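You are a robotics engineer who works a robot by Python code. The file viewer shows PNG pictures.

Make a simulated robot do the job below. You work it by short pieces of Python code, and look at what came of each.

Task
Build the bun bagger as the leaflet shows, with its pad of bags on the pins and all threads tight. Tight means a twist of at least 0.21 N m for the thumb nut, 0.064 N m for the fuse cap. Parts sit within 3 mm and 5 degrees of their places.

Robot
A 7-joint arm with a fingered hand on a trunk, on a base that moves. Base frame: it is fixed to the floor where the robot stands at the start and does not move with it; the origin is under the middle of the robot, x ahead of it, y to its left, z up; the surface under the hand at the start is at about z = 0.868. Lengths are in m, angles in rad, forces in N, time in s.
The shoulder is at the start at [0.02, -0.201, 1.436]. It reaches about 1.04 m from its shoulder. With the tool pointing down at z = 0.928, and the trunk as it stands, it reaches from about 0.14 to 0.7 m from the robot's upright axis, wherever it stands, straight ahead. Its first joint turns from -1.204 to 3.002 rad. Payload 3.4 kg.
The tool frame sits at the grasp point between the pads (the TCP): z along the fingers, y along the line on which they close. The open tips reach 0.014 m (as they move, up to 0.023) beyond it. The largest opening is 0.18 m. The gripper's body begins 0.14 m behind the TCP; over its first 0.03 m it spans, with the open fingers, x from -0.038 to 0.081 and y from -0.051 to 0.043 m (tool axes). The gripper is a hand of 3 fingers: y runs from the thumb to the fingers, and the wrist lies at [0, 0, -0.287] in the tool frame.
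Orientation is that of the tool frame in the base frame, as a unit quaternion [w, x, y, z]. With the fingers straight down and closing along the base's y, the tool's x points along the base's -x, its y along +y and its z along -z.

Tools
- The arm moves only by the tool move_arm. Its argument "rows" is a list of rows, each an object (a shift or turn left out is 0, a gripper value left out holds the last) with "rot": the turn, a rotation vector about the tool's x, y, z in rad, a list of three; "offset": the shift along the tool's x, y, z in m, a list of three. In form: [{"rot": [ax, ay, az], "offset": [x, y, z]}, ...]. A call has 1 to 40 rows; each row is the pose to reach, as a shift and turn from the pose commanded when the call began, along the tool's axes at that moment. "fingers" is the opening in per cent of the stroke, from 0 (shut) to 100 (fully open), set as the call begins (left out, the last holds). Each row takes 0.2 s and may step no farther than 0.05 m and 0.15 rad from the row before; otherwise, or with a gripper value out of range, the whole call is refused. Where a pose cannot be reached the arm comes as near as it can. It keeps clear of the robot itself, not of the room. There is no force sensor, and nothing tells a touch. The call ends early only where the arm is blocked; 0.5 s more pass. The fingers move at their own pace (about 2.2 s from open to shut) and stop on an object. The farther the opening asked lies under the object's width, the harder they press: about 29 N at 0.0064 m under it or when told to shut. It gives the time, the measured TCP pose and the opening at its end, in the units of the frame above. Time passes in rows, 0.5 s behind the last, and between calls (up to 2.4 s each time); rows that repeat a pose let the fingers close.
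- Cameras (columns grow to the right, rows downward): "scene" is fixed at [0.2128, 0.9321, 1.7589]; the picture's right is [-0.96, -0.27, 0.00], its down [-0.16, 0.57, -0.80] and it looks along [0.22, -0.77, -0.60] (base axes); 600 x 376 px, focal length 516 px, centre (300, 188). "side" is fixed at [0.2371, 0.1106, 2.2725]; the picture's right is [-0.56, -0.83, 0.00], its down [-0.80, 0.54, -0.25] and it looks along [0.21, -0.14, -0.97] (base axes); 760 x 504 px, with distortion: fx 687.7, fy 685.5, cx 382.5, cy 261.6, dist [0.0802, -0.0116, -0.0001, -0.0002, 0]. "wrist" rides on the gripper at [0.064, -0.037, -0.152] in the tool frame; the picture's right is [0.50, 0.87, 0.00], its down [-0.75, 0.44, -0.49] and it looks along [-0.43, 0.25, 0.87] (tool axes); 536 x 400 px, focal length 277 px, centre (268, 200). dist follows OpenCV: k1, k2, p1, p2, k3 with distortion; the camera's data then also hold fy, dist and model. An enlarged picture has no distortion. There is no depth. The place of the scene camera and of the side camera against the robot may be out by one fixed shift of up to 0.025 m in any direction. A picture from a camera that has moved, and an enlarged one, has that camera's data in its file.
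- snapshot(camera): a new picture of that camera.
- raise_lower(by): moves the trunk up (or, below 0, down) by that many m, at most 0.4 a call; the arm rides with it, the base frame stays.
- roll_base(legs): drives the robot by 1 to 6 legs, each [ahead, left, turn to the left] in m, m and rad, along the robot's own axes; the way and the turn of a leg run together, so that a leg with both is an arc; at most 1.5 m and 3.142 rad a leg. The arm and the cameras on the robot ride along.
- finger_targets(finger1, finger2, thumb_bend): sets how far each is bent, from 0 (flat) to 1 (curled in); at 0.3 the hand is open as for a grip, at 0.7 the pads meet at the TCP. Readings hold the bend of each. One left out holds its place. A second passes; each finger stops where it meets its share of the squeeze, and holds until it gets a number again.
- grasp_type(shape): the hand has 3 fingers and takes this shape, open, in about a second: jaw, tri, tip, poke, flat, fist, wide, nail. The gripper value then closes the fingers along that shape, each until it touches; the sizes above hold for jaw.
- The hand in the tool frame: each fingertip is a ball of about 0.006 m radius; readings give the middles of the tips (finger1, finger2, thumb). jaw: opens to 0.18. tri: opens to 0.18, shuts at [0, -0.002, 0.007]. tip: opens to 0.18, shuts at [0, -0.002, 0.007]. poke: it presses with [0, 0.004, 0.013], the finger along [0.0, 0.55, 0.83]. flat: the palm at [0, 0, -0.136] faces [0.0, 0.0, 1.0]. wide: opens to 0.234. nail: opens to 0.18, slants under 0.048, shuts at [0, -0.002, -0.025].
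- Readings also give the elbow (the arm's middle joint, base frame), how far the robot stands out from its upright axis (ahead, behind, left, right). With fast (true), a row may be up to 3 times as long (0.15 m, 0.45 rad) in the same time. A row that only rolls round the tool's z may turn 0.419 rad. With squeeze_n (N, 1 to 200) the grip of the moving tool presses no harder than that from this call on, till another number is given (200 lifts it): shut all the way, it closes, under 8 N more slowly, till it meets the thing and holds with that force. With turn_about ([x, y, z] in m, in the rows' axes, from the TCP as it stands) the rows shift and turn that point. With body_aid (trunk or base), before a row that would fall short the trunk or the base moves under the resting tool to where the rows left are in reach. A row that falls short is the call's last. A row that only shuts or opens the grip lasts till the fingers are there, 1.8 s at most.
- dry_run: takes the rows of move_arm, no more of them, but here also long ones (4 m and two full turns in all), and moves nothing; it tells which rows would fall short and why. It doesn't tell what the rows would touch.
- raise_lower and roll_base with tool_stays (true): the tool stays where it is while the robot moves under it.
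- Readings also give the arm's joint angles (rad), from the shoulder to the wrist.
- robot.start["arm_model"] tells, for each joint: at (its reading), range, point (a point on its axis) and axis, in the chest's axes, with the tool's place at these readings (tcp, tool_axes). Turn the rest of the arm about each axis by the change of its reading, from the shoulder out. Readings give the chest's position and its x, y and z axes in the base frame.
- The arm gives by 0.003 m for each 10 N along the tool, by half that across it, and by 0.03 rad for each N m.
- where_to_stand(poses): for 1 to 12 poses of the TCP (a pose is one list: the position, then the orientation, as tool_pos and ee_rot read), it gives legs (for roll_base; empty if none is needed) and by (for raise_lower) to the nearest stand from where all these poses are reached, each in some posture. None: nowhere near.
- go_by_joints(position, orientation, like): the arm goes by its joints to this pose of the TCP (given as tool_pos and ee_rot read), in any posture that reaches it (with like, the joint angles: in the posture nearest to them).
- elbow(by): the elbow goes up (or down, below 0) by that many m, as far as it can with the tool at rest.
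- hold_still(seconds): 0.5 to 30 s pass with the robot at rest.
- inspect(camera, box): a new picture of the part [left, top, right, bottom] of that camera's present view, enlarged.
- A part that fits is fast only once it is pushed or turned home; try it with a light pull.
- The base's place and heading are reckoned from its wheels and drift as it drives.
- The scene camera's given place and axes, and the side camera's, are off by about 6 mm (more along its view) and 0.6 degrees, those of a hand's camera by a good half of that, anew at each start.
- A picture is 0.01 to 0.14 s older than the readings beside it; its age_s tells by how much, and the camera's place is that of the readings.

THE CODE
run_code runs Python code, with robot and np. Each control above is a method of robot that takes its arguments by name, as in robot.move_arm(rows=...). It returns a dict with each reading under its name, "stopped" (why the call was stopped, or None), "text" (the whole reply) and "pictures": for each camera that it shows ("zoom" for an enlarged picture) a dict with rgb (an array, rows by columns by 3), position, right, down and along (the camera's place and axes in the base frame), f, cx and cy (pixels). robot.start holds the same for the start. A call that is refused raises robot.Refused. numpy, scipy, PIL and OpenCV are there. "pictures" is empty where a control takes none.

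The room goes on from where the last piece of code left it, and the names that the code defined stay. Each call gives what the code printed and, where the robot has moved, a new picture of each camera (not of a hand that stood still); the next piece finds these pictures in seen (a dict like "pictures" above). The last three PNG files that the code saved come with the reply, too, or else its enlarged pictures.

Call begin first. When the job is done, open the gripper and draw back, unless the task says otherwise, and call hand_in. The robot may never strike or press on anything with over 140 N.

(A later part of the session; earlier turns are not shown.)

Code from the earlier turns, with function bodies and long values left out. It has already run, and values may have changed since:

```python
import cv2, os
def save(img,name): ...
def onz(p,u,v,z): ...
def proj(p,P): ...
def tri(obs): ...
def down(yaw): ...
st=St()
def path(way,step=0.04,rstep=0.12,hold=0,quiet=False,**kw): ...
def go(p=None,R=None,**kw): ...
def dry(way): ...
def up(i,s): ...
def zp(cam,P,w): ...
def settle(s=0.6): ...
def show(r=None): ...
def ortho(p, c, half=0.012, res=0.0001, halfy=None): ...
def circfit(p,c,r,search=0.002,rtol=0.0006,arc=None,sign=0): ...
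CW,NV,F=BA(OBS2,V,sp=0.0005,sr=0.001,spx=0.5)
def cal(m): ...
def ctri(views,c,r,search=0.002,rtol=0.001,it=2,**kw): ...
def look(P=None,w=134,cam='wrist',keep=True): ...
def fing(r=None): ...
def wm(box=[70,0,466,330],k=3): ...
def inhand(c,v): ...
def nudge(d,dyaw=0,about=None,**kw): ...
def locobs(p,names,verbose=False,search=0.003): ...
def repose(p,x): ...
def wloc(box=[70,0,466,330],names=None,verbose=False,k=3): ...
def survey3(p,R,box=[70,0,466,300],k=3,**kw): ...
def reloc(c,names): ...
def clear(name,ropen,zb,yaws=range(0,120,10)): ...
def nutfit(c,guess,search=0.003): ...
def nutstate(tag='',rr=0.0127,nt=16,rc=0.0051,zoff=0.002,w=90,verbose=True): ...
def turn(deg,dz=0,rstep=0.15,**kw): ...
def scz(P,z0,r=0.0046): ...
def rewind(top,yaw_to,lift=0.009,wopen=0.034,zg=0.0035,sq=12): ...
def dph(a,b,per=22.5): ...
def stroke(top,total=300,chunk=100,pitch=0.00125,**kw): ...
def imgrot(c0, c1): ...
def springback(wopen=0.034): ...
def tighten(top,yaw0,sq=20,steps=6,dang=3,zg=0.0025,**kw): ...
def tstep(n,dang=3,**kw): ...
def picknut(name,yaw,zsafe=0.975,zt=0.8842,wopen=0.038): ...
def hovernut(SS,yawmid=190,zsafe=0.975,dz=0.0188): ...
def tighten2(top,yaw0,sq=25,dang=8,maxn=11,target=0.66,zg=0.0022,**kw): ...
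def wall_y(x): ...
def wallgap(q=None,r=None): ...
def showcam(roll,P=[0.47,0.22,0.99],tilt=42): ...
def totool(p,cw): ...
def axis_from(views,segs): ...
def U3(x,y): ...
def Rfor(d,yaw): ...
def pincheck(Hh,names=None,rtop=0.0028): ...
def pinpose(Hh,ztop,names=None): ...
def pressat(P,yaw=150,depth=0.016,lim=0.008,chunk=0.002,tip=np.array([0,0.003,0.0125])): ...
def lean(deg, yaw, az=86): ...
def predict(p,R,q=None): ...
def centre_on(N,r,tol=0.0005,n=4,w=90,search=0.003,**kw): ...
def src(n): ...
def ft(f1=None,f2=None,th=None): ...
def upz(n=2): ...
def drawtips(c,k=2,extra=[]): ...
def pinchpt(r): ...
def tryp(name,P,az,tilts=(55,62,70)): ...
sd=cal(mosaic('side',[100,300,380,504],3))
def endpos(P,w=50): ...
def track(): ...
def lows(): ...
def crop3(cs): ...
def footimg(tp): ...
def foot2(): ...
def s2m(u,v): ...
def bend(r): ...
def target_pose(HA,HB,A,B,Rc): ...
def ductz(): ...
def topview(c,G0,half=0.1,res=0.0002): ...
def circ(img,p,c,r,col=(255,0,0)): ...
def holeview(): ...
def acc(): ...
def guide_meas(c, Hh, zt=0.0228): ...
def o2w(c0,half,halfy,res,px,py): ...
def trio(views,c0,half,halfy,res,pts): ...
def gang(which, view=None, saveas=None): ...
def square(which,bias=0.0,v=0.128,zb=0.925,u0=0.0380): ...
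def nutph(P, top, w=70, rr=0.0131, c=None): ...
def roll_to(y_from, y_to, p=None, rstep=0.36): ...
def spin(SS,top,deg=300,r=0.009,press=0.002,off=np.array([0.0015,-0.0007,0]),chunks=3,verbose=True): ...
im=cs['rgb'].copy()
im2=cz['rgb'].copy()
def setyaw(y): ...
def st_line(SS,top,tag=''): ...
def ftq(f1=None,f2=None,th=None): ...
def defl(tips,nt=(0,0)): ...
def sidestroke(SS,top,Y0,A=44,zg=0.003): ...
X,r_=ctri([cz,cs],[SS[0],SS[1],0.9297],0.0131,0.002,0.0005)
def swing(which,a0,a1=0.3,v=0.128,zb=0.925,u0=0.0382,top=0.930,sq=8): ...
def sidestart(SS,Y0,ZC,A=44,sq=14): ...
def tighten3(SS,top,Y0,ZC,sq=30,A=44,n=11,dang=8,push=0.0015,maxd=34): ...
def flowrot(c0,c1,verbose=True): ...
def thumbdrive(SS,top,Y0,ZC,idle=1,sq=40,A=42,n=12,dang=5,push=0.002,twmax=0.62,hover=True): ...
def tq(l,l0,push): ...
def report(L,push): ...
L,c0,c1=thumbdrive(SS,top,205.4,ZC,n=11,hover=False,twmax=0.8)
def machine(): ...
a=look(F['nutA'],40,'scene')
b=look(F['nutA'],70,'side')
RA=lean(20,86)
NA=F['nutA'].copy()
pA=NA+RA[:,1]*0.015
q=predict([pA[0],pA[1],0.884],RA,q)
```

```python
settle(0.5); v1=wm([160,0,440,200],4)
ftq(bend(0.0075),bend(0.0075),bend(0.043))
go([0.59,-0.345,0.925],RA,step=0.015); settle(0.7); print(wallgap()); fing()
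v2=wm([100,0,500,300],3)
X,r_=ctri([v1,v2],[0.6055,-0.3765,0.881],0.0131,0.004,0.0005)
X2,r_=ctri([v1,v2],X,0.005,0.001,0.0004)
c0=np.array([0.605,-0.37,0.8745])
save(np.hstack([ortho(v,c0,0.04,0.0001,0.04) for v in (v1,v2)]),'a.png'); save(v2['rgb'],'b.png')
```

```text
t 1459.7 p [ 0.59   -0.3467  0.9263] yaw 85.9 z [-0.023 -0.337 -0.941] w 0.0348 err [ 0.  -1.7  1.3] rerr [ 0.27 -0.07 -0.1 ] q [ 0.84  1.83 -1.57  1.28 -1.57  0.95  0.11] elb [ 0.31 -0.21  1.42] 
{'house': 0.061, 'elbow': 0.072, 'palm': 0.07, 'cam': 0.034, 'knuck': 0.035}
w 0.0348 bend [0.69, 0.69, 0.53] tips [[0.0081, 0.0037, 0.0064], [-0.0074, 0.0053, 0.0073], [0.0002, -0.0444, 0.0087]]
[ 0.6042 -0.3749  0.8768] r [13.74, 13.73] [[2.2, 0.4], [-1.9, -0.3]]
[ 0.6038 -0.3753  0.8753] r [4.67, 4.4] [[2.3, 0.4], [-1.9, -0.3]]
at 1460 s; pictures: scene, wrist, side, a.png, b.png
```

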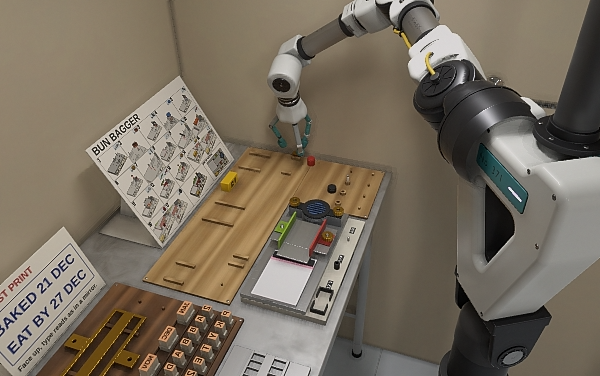

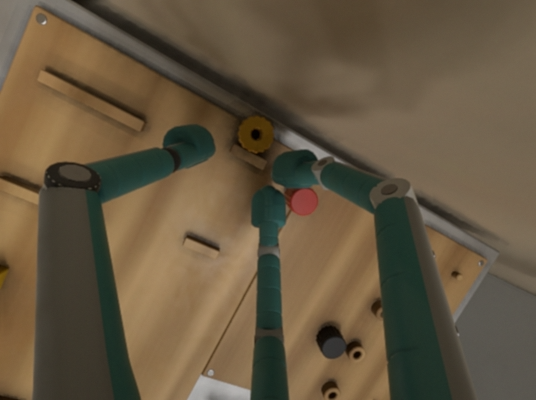

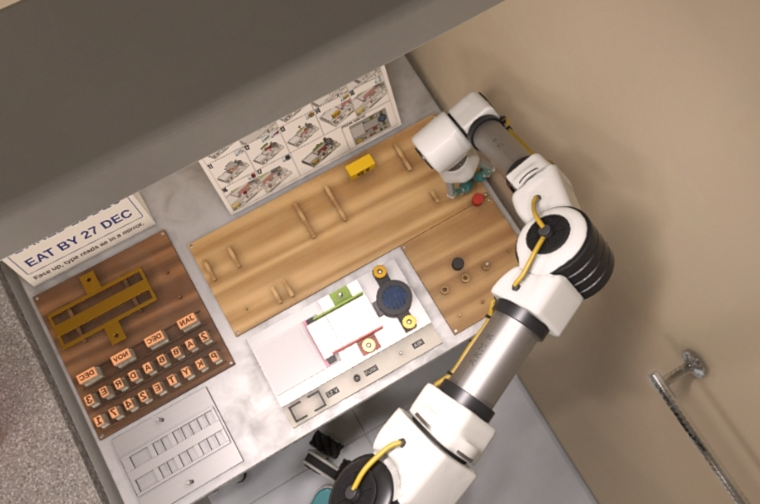

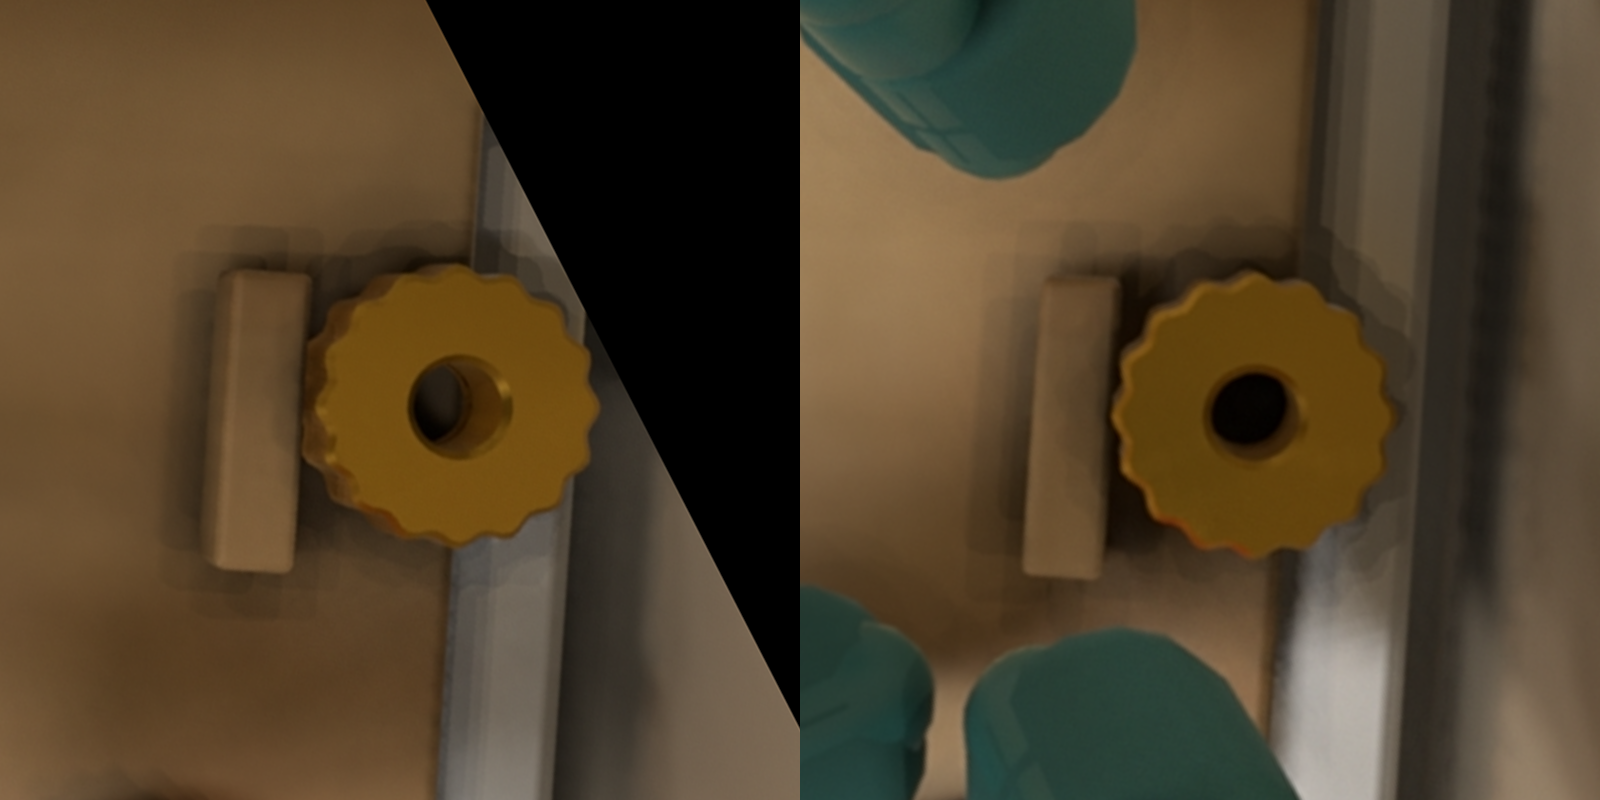

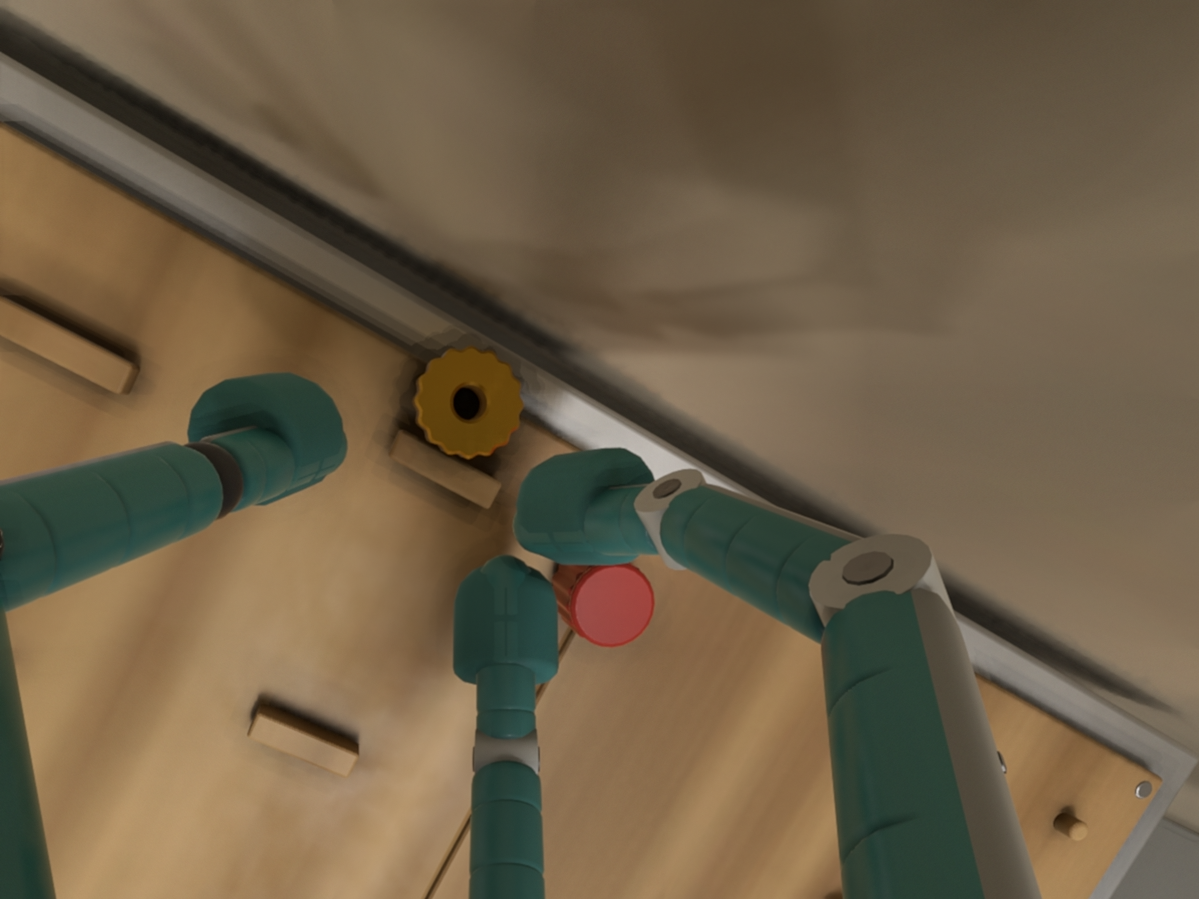

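```python
X,r_=ctri([v2,a],[0.6038,-0.3751,0.881],0.0131,0.003,0.0005)
n1=circfit(v2,np.array([0.6038,-0.3751,0.881]),0.0051,0.002,0.0004); print(n1)
print(tri([(v2,*proj(v2,n1[0])[0]),(a,341,176)]))
sd=cal(zp('side',np.array([0.1,-0.39,0.0]),260)); im=sd['rgb'].copy()
for x in np.arange(-0.4,0.5,0.05):
    u,v=proj(sd,np.array([x,wall_y(x),0.0]))[0]; cv2.circle(im,(int(u),int(v)),2,(255,0,0),-1)
im2=c1['rgb'].copy()
for x in np.arange(-0.4,0.6,0.05):
    u,v=proj(c1,np.array([x,wall_y(x),0.0]))[0]; cv2.circle(im2,(int(u),int(v)),2,(255,0,0),-1)
save(im,'a.png'); save(im2,'b.png')
```

```text
[ 0.6046 -0.3746  0.8813] r [13.45, 13.48] [[-1.5, -0.1], [1.8, -0.3]]
(array([ 0.603502  , -0.37473262,  0.881     ]), np.float64(0.004700263554570677), np.float64(1.3729205131530762))
(array([ 0.6043662 , -0.37435035,  0.88219192]), [array([-3.1, -0.2]), array([ 3.7, -0.7])])
Traceback (most recent call last):
  File "code229", line 4, in <module>
    sd=cal(zp('side',np.array([0.1,-0.39,0.0]),260)); im=sd['rgb'].copy()
  File "code26", line 9, in cal
    def cal(m): return corr(m,CS[m['cam']])
                                 ~^^^^^^^
KeyError: 'cam'
at 1460 s; pictures: 4194_zoom.png
```

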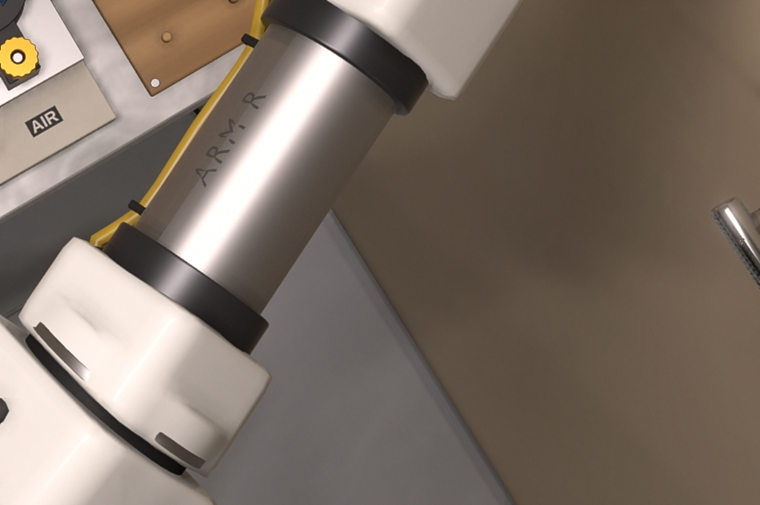

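```python
sd=look(np.array([0.1,-0.39,0.0]),260,'side')
for p in ((333,210),(515,504)):
    P=onz(sd,*p,0.0); print(np.round(P,4),round(wall_y(P[0]),4))
im2=c1['rgb'].copy()
for x in np.arange(-0.4,0.6,0.05):
    u,v=proj(c1,np.array([x,wall_y(x),0.0]))[0]; cv2.circle(im2,(int(u),int(v)),2,(255,0,0),-1)
save(up(im2[350:750,100:600],2),'b.png')
print(onz(v2,0,50,0.861),onz(v2,1190,762,0.861),onz(v2,0,12,0.861))
```

```text
[ 0.1846 -0.3802  0.    ] -0.3904
[-0.1727 -0.3541  0.    ] -0.3654
[ 0.73435327 -0.4035934   0.861     ] [ 0.31484282 -0.37066046  0.861     ] [ 0.73680212 -0.41118945  0.861     ]
at 1460 s; pictures: b.png
```

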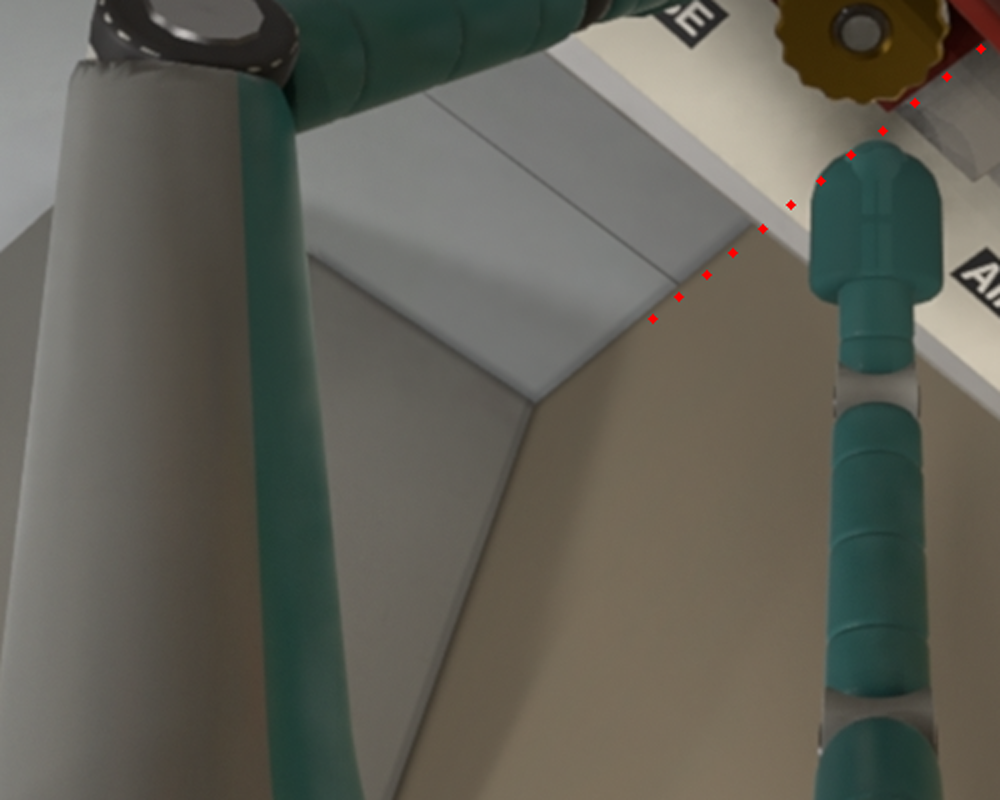

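```python
def wall_y(x): return -0.392-0.072*(x-0.35)
RA=lean(24,95); NA=np.array([0.6040,-0.3747,0.8815])
Pb=np.array([NA[0],NA[1],0.8778]); pG=Pb-RA@np.array([0,-0.0133,0.007])-np.array([0.001,-0.0008,0.0003])
pO=pG+RA[:,1]*0.004
q=predict(pO,RA)
go([pO[0],-0.35,0.925],RA,quiet=True,squeeze_n=5); go(pO+[0,0,0.03],step=0.006,quiet=True); print(wallgap())
go(pO+[0,0,0.013],step=0.004); settle(0.7); fing()
c=wm([150,60,390,260],4)
n1=circfit(c,NA,0.0134,0.003,0.0005); print(n1)
for t in st.r['fingertips']: print(np.round((inhand(c,np.array(t))-n1[0])*1000,1))
save(topview(c,NA,0.045,0.0001),'a.png')
```

```text
ik err 0.0002 [ 0.8   1.73 -1.64  1.17 -1.6   0.86 -0.02] {'house': 0.042, 'elbow': 0.072, 'palm': 0.042, 'cam': 0.016, 'knuck': -0.0}
{'house': 0.043, 'elbow': 0.065, 'palm': 0.043, 'cam': 0.017, 'knuck': 0.001}
t 1464.4 p [ 0.5852 -0.3734  0.8984] yaw 95.7 z [-0.031 -0.409 -0.912] w 0.0348 err [-0.8 -1.1  0.4] rerr [-0.24  0.09 -0.21] q [ 0.78  1.77 -1.6   1.22 -1.62  0.89 -0.  ] elb [ 0.32 -0.21  1.4 ] 
w 0.0348 bend [0.69, 0.69, 0.53] tips [[0.0081, 0.0037, 0.0064], [-0.0074, 0.0053, 0.0073], [0.0002, -0.0444, 0.0087]]
(array([ 0.60536326, -0.3757228 ,  0.8815    ]), np.float64(0.013409820939548156), np.float64(1.3819490671157837))
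[-21.9  -8.6  15.3]
[-24.9   5.    8.3]
[25.2  1.1  6.9]
at 1465 s; pictures: scene, wrist, side, a.png
```

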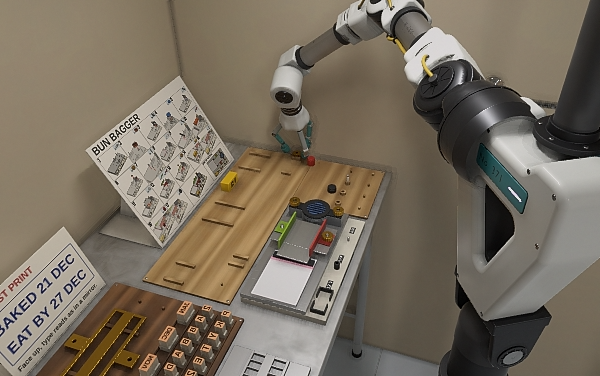

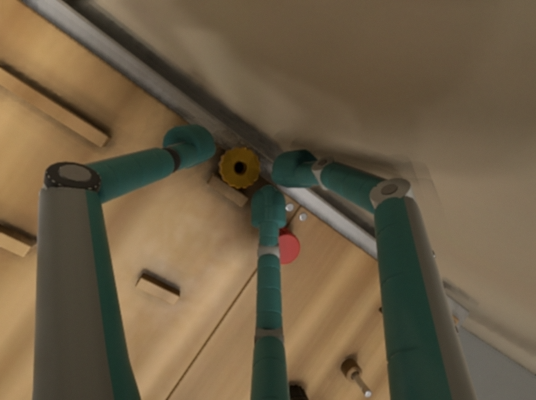

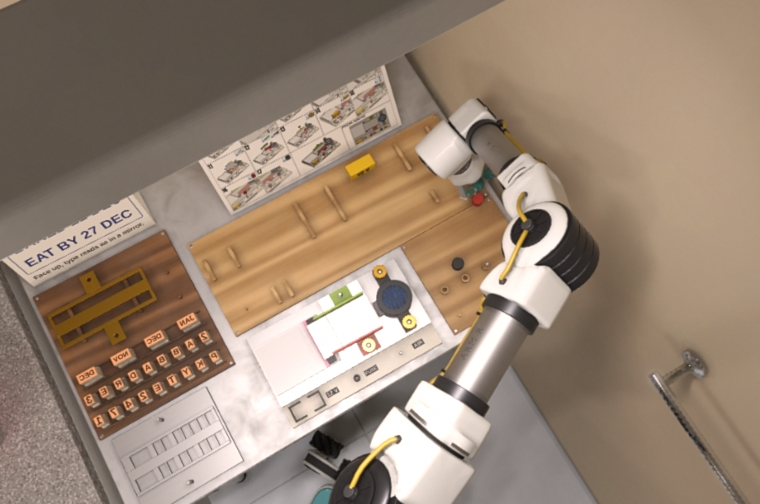

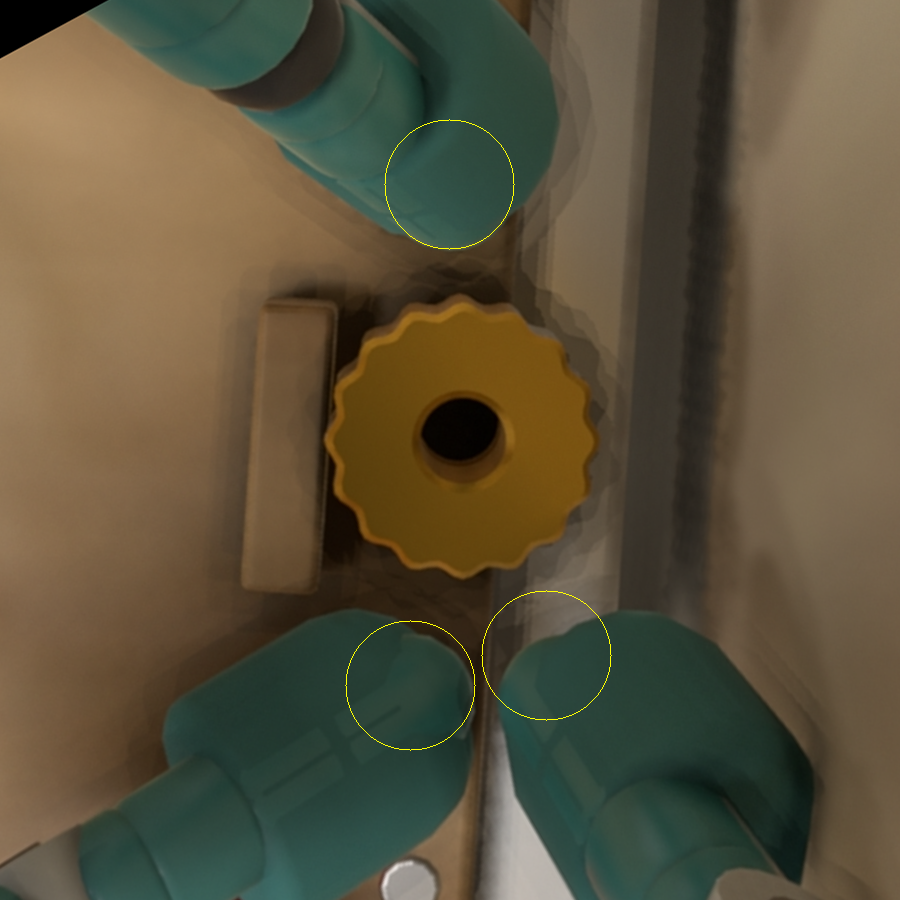

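```python
ftq(bend(0.006),bend(0.006),bend(0.042))
RA=lean(24,95,az=95)
Pb=np.array([NA[0],NA[1],0.8778]); pG=Pb-RA@np.array([0,-0.0145,0.007])-np.array([0.0003,-0.0006,0.0003])
pO=pG+RA[:,1]*0.0035
go(pO+[0,0,0.013],RA,quiet=True); go(pO+[0,0,0.005],step=0.002,quiet=True); settle(0.5)
def rel_tips():
    c=wm([170,80,370,250],4); n1=circfit(c,NA,0.0134,0.004,0.0005); print(np.round(n1[0],4),'r %.2f'%(n1[1]*1e3),'true-cmd',np.round((c['tp']-st.p)*1000,1))
    print([np.round((inhand(c,np.array(t))-n1[0])*1000,1).tolist() for t in st.r['fingertips']]); return c
rel_tips()
go(pO,step=0.001,quiet=True); settle(0.5); c=rel_tips(); fing()
save(topview(c,NA,0.04,0.0001),'a.png'); save(look(NA,30,'scene')['rgb'],'b.png')
```

```text
[ 0.6056 -0.3763  0.8815] r 13.26 true-cmd [ 1.  -2.1  1.1]
[[-20.8, -8.2, 4.7], [-22.2, 3.8, -0.1], [23.7, 2.3, 1.0]]
[ 0.6057 -0.3758  0.8815] r 13.34 true-cmd [ 0.9 -1.7  2.3]
[[-20.9, -8.2, 0.8], [-22.4, 3.7, -3.9], [23.6, 2.2, -2.8]]
w 0.0321 bend [0.7, 0.7, 0.54] tips [[0.0069, 0.0025, 0.0073], [-0.006, 0.0029, 0.0067], [-0.0005, -0.0427, 0.0081]]
at 1470 s; pictures: scene, wrist, side, a.png, b.png
```

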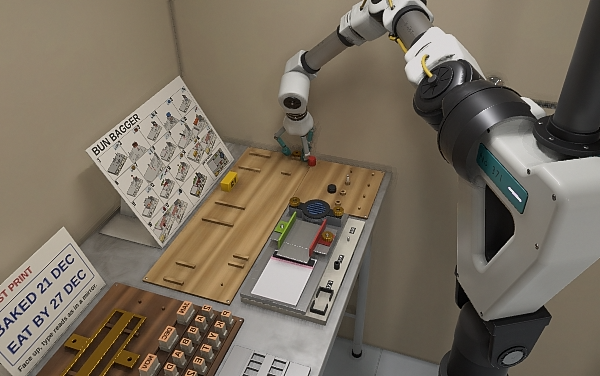

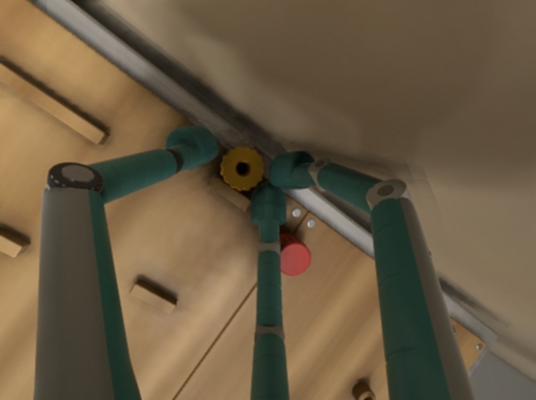

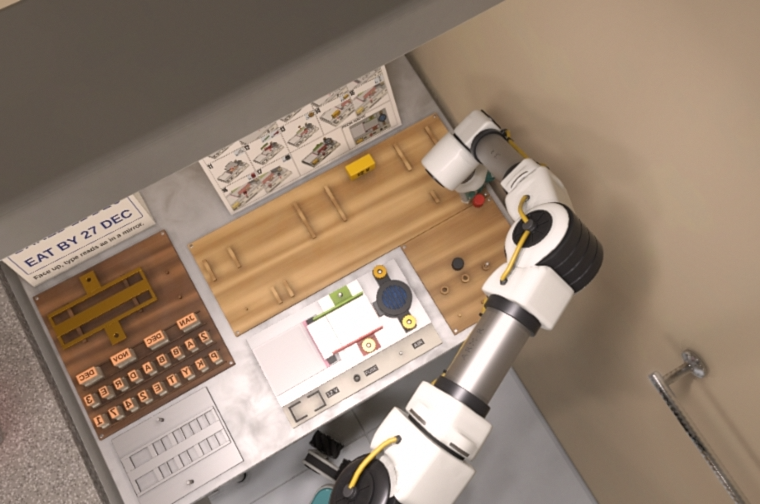

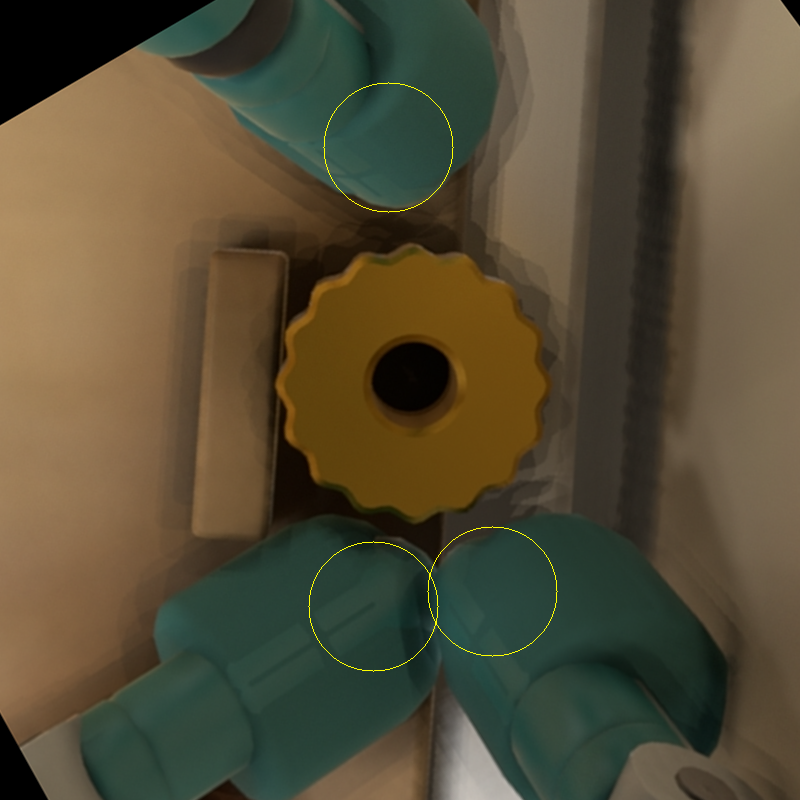

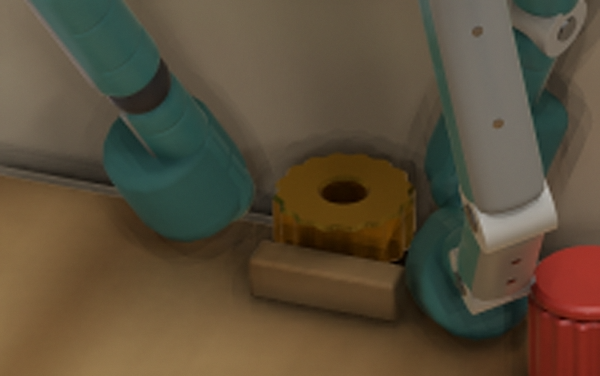

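```python
def tipover(P,w=30,c=None):
    cs=look(P,w,'scene'); im=up(cs['rgb'],2).copy()
    for t in st.r['fingertips']:
        for X,col in ((inhand(c,np.array(t)),(255,255,0)),(st.p+[0.001,-0.0012,0.0003]+st.R@np.array(t),(255,0,255))):
            u,v=proj(cs,X)[0]*2; rr=0.006*cs['f']/np.linalg.norm(X-cs['position'])*2; cv2.circle(im,(int(u),int(v)),int(rr),col,1)
    return im,cs
im,cs=tipover(NA,30,c); save(im,'a.png')
for i in range(3):
    nudge([0,0,0.0001*(-1)**i],quiet=True); print(np.round(upz(1)*1000,1),np.round(np.array(st.r['fingertips'])*1000,1).tolist())
```

```text
[ 1.  -1.7  2.3] [[6.9, 2.5, 7.3], [-6.0, 2.9, 6.7], [-0.5, -42.7, 8.1]]
[ 1.1 -0.8  1.3] [[6.9, 2.5, 7.3], [-6.0, 2.9, 6.7], [-0.5, -42.7, 8.1]]
[ 1.1 -0.8  1.2] [[6.9, 2.5, 7.3], [-6.0, 2.9, 6.7], [-0.5, -42.7, 8.1]]
at 1471 s; pictures: scene, wrist, side, a.png
```

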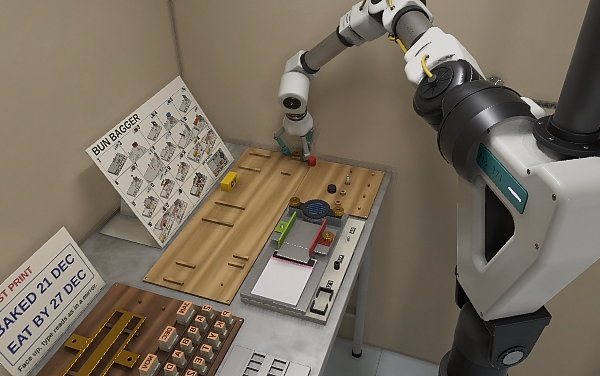

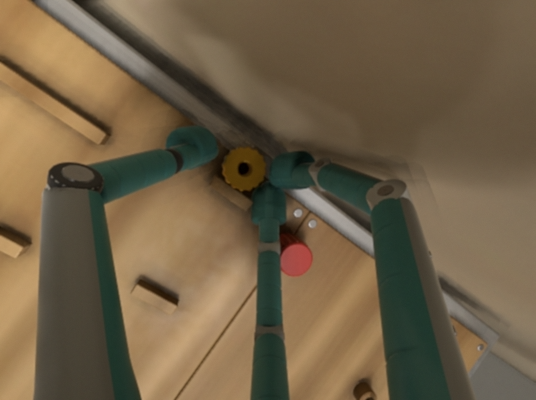

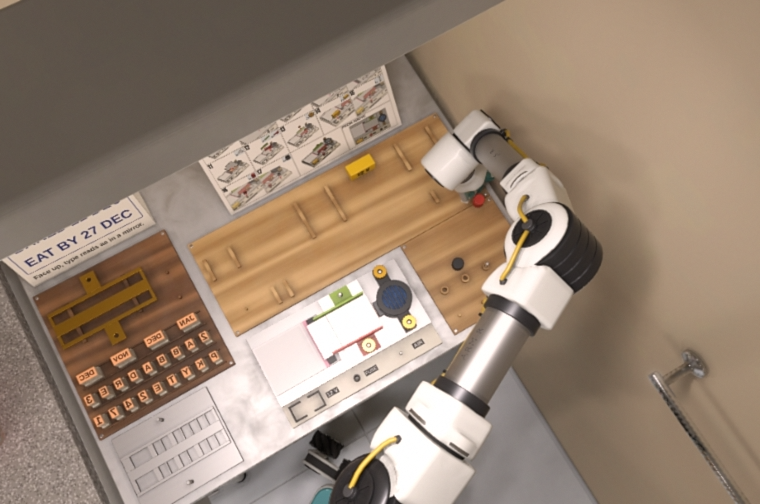

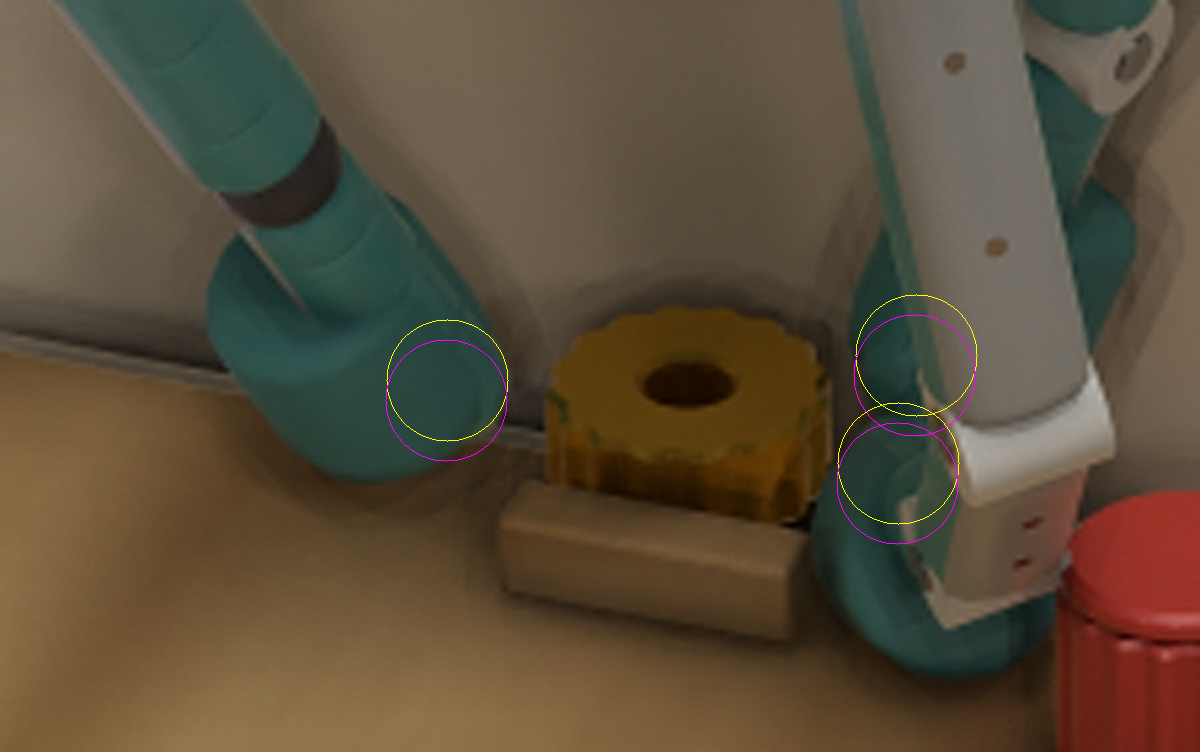

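```python
go(st.p+[0,0,-0.001]-RA[:,1]*0.003,step=0.001,quiet=True,squeeze_n=5); settle(0.5); c=rel_tips()
ft(None,None,bend(0.037)); ft(None,None,bend(0.032)); c=rel_tips()
ft(None,None,bend(0.027)); settle(0.6); c=rel_tips(); fing()
im,cs=tipover(NA,30,c); save(im,'b.png'); save(topview(c,NA,0.04,0.0001),'a.png')
```

```text
[ 0.6055 -0.3755  0.8815] r 13.30 true-cmd [ 0.6 -1.7  1.3]
[[-18.1, -8.2, -1.0], [-19.5, 3.8, -5.7], [26.4, 2.2, -4.6]]
bend [0.7, 0.7, 0.56] [[6.9, 2.5, 7.3], [-6.0, 2.9, 6.7], [0.2, -38.3, 7.4]] None
bend [0.7, 0.7, 0.58] [[5.5, 2.9, 7.7], [-6.7, 2.7, 7.1], [-0.2, -33.8, 6.8]] None
[ 0.6046 -0.3754  0.8815] r 13.29 true-cmd [ 0.4 -1.8  1.4]
[[-17.9, -7.3, -1.9], [-18.7, 4.0, -6.4], [18.2, 1.4, -3.4]]
bend [0.69, 0.69, 0.59] [[5.8, 3.9, 8.2], [-6.0, 4.2, 7.6], [0.6, -32.1, 8.1]] None
[ 0.6025 -0.3755  0.8815] r 13.20 true-cmd [ 0.4 -1.8  1.5]
[[-16.7, -7.8, -2.2], [-17.9, 3.1, -6.5], [18.8, 0.1, -4.1]]
w 0.0208 bend [0.69, 0.69, 0.59] tips [[0.0058, 0.0039, 0.0082], [-0.006, 0.0042, 0.0076], [0.0006, -0.0321, 0.0081]]
at 1476 s; pictures: scene, wrist, side, b.png, a.png
```

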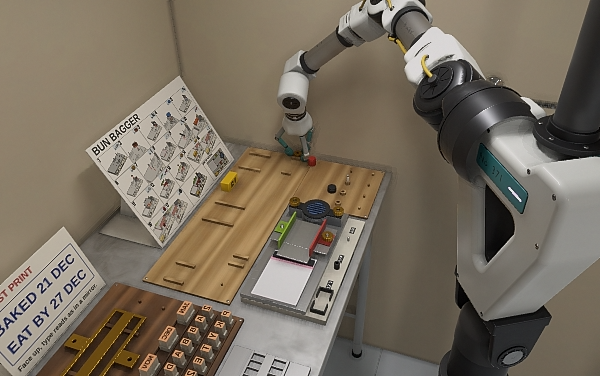

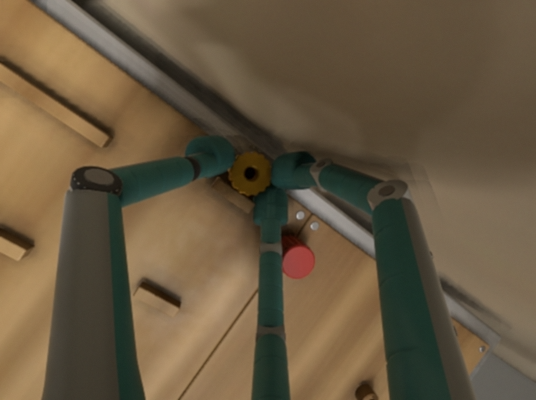

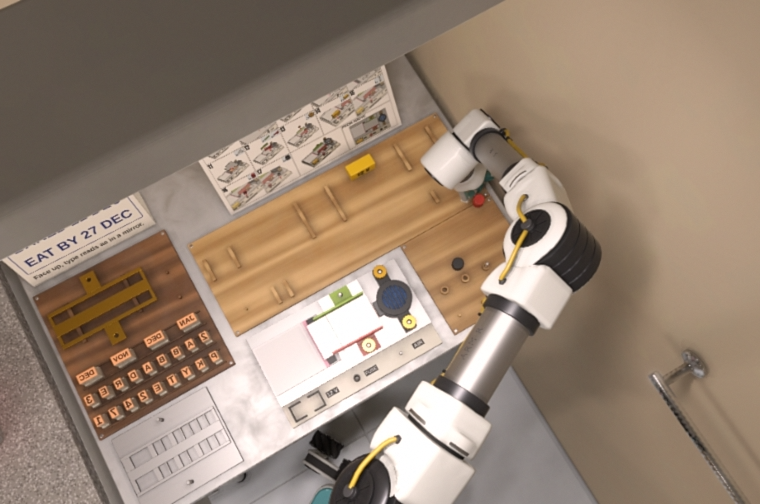

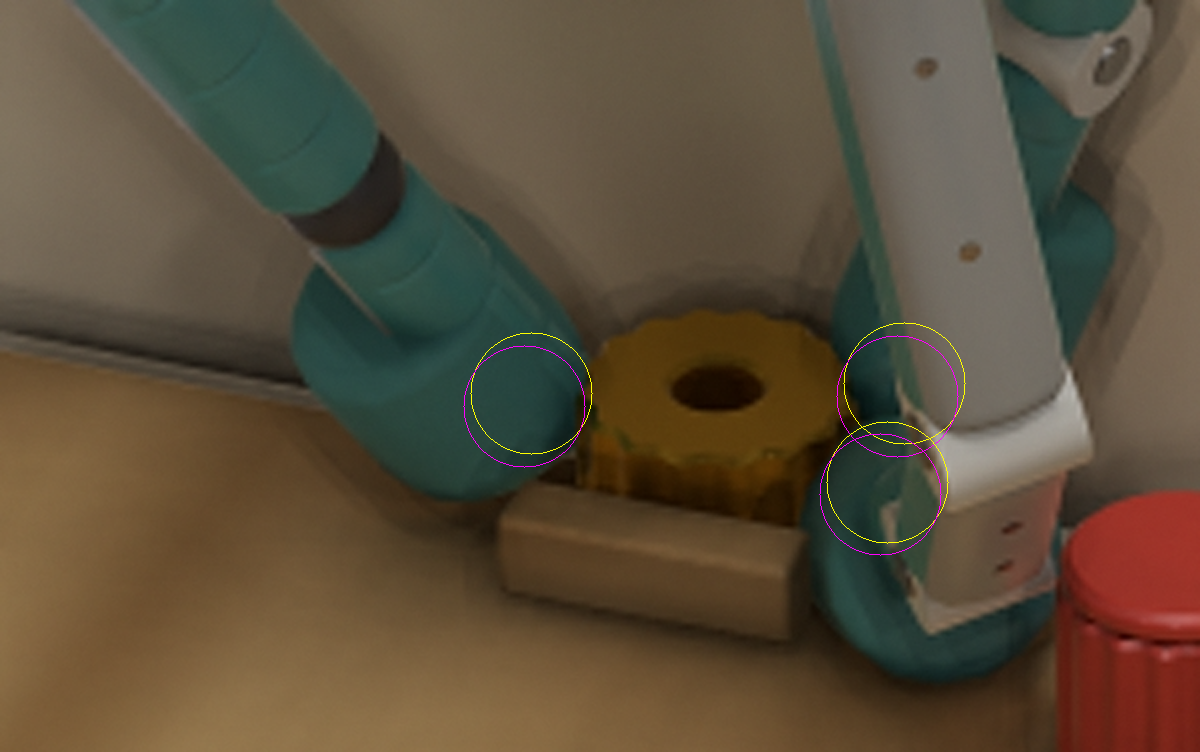

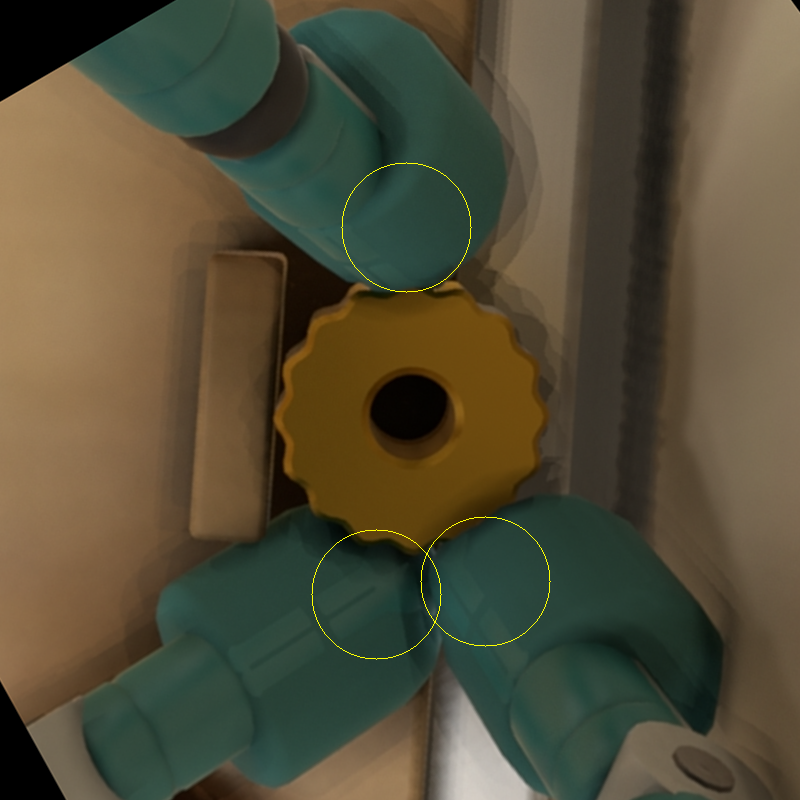

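```python
def nut_h(z0,P):
    cs=look([P[0],P[1],z0],30,'scene'); c=wm([170,80,370,250],4)
    X,r_=ctri([c,cs],[P[0],P[1],z0],0.0132,0.0025,0.0004); print(' in hand',np.round(c['tR'].T@(X-c['tp'])*1000,1),np.round(np.array(st.r['fingertips'])*1000).tolist()); return X,cs,c
X0,cs0,_=nut_h(0.8815,[0.6025,-0.3752])
nudge([0,0,0.0025],step=0.0008,quiet=True); settle(0.6)
X1,cs1,c=nut_h(0.884,X0)
save(np.hstack([cs0['rgb'],cs1['rgb']]),'a.png')
if X1[2]-X0[2]>0.0012:
    path([(st.p+[0,0,0.009],st.R),(st.p+[0,0.03,0.012],st.R)],step=0.003,quiet=True); settle(0.5)
    X2,cs2,c=nut_h(X1[2]+0.012,X1+[0,0.03,0]); save(cs2['rgb'],'b.png')
```

```text
[ 0.6024 -0.3755  0.881 ] r [13.24, 13.18] [[-0.0, -0.0], [0.0, -0.0]]
 in hand [  0.7 -13.4   4.1] [[6.0, 4.0, 8.0], [-6.0, 4.0, 8.0], [1.0, -32.0, 8.0]]
[ 0.6022 -0.3755  0.8834] r [13.2, 12.9] [[-1.4, -0.3], [1.1, -0.2]]
 in hand [  0.8 -13.7   3.7] [[6.0, 4.0, 8.0], [-6.0, 5.0, 8.0], [1.0, -32.0, 8.0]]
[ 0.6019 -0.3457  0.8953] r [13.03, 12.94] [[-2.0, -0.4], [1.6, -0.3]]
 in hand [  0.6 -13.2   4.9] [[6.0, 4.0, 8.0], [-6.0, 5.0, 8.0], [1.0, -32.0, 8.0]]
at 1481 s; pictures: scene, wrist, side, a.png, b.png
```

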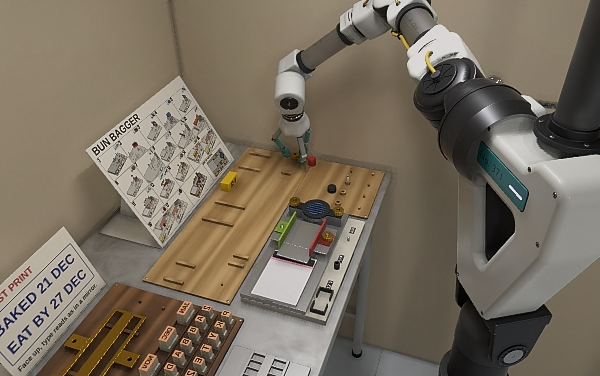

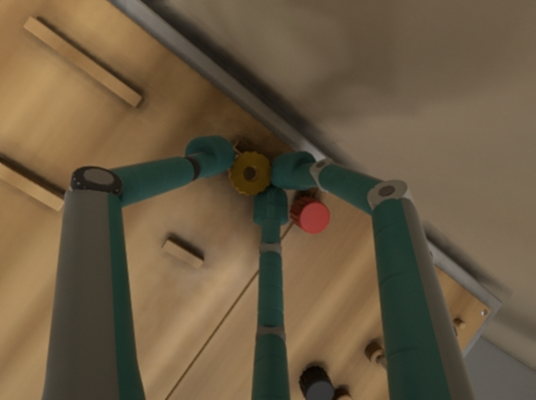

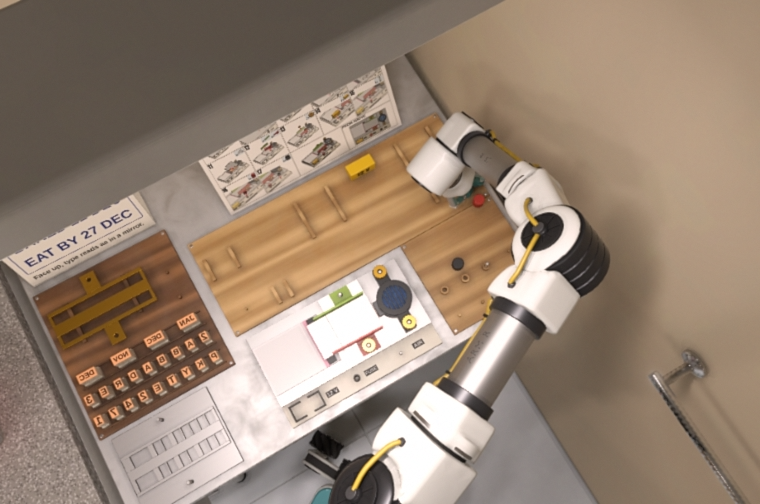

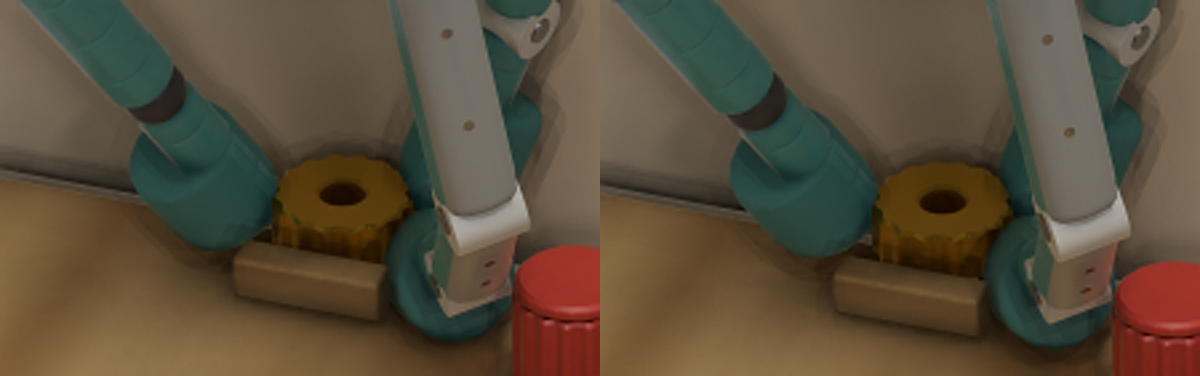

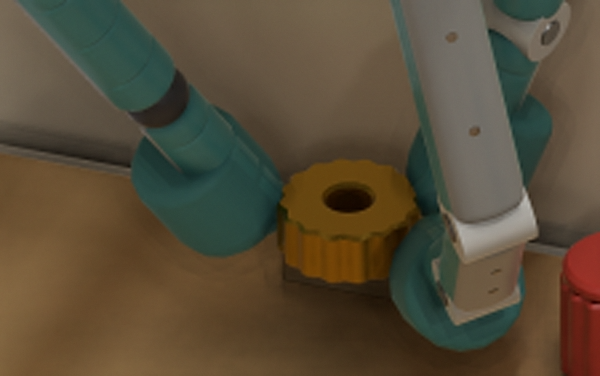

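```python
zpick=st.p[2]-0.0145
d=np.array([0.635,-0.165,0])-np.array([X2[0],X2[1],0])
path([(st.p+[0,0,0.012],st.R),(st.p+d+[0,0,0.012],st.R)],step=0.012,quiet=True)
go([st.p[0],st.p[1],zpick+0.004],step=0.005,quiet=True); settle(0.6)
X3,cs,c=nut_h(0.885,[0.635,-0.165])
go(st.p+[0,0,-(X3[2]-0.8810)-0.0003],step=0.001,quiet=True); settle(0.6)
X4,cs,c=nut_h(0.881,X3); print(upz())
ft(None,None,bend(0.042)); go(st.p+st.R[:,1]*0.003,step=0.001,quiet=True)
go(st.p+[0,0,0.03],step=0.005,quiet=True); settle(0.5)
cs2=look(X4,30,'scene'); save(np.hstack([cs['rgb'],cs2['rgb']]),'a.png')
```

```text
[ 0.636  -0.164   0.8842] r [13.01, 13.16] [[4.0, 0.4], [-3.5, 0.9]]
 in hand [  1.1 -12.4   4.4] [[6.0, 4.0, 8.0], [-6.0, 5.0, 8.0], [1.0, -32.0, 8.0]]
[ 0.6355 -0.1648  0.88  ] r [13.0, 13.1] [[-0.5, -0.0], [0.4, -0.1]]
 in hand [  0.9 -13.1   4.3] [[6.0, 4.0, 8.0], [-6.0, 5.0, 8.0], [1.0, -32.0, 8.0]]
[ 0.00061448 -0.00148991 -0.00001391]
bend [0.7, 0.7, 0.54] [[6.0, 2.8, 6.4], [-5.5, 3.0, 6.1], [-0.8, -42.8, 8.5]] None
at 1494 s; pictures: scene, wrist, side, a.png
```

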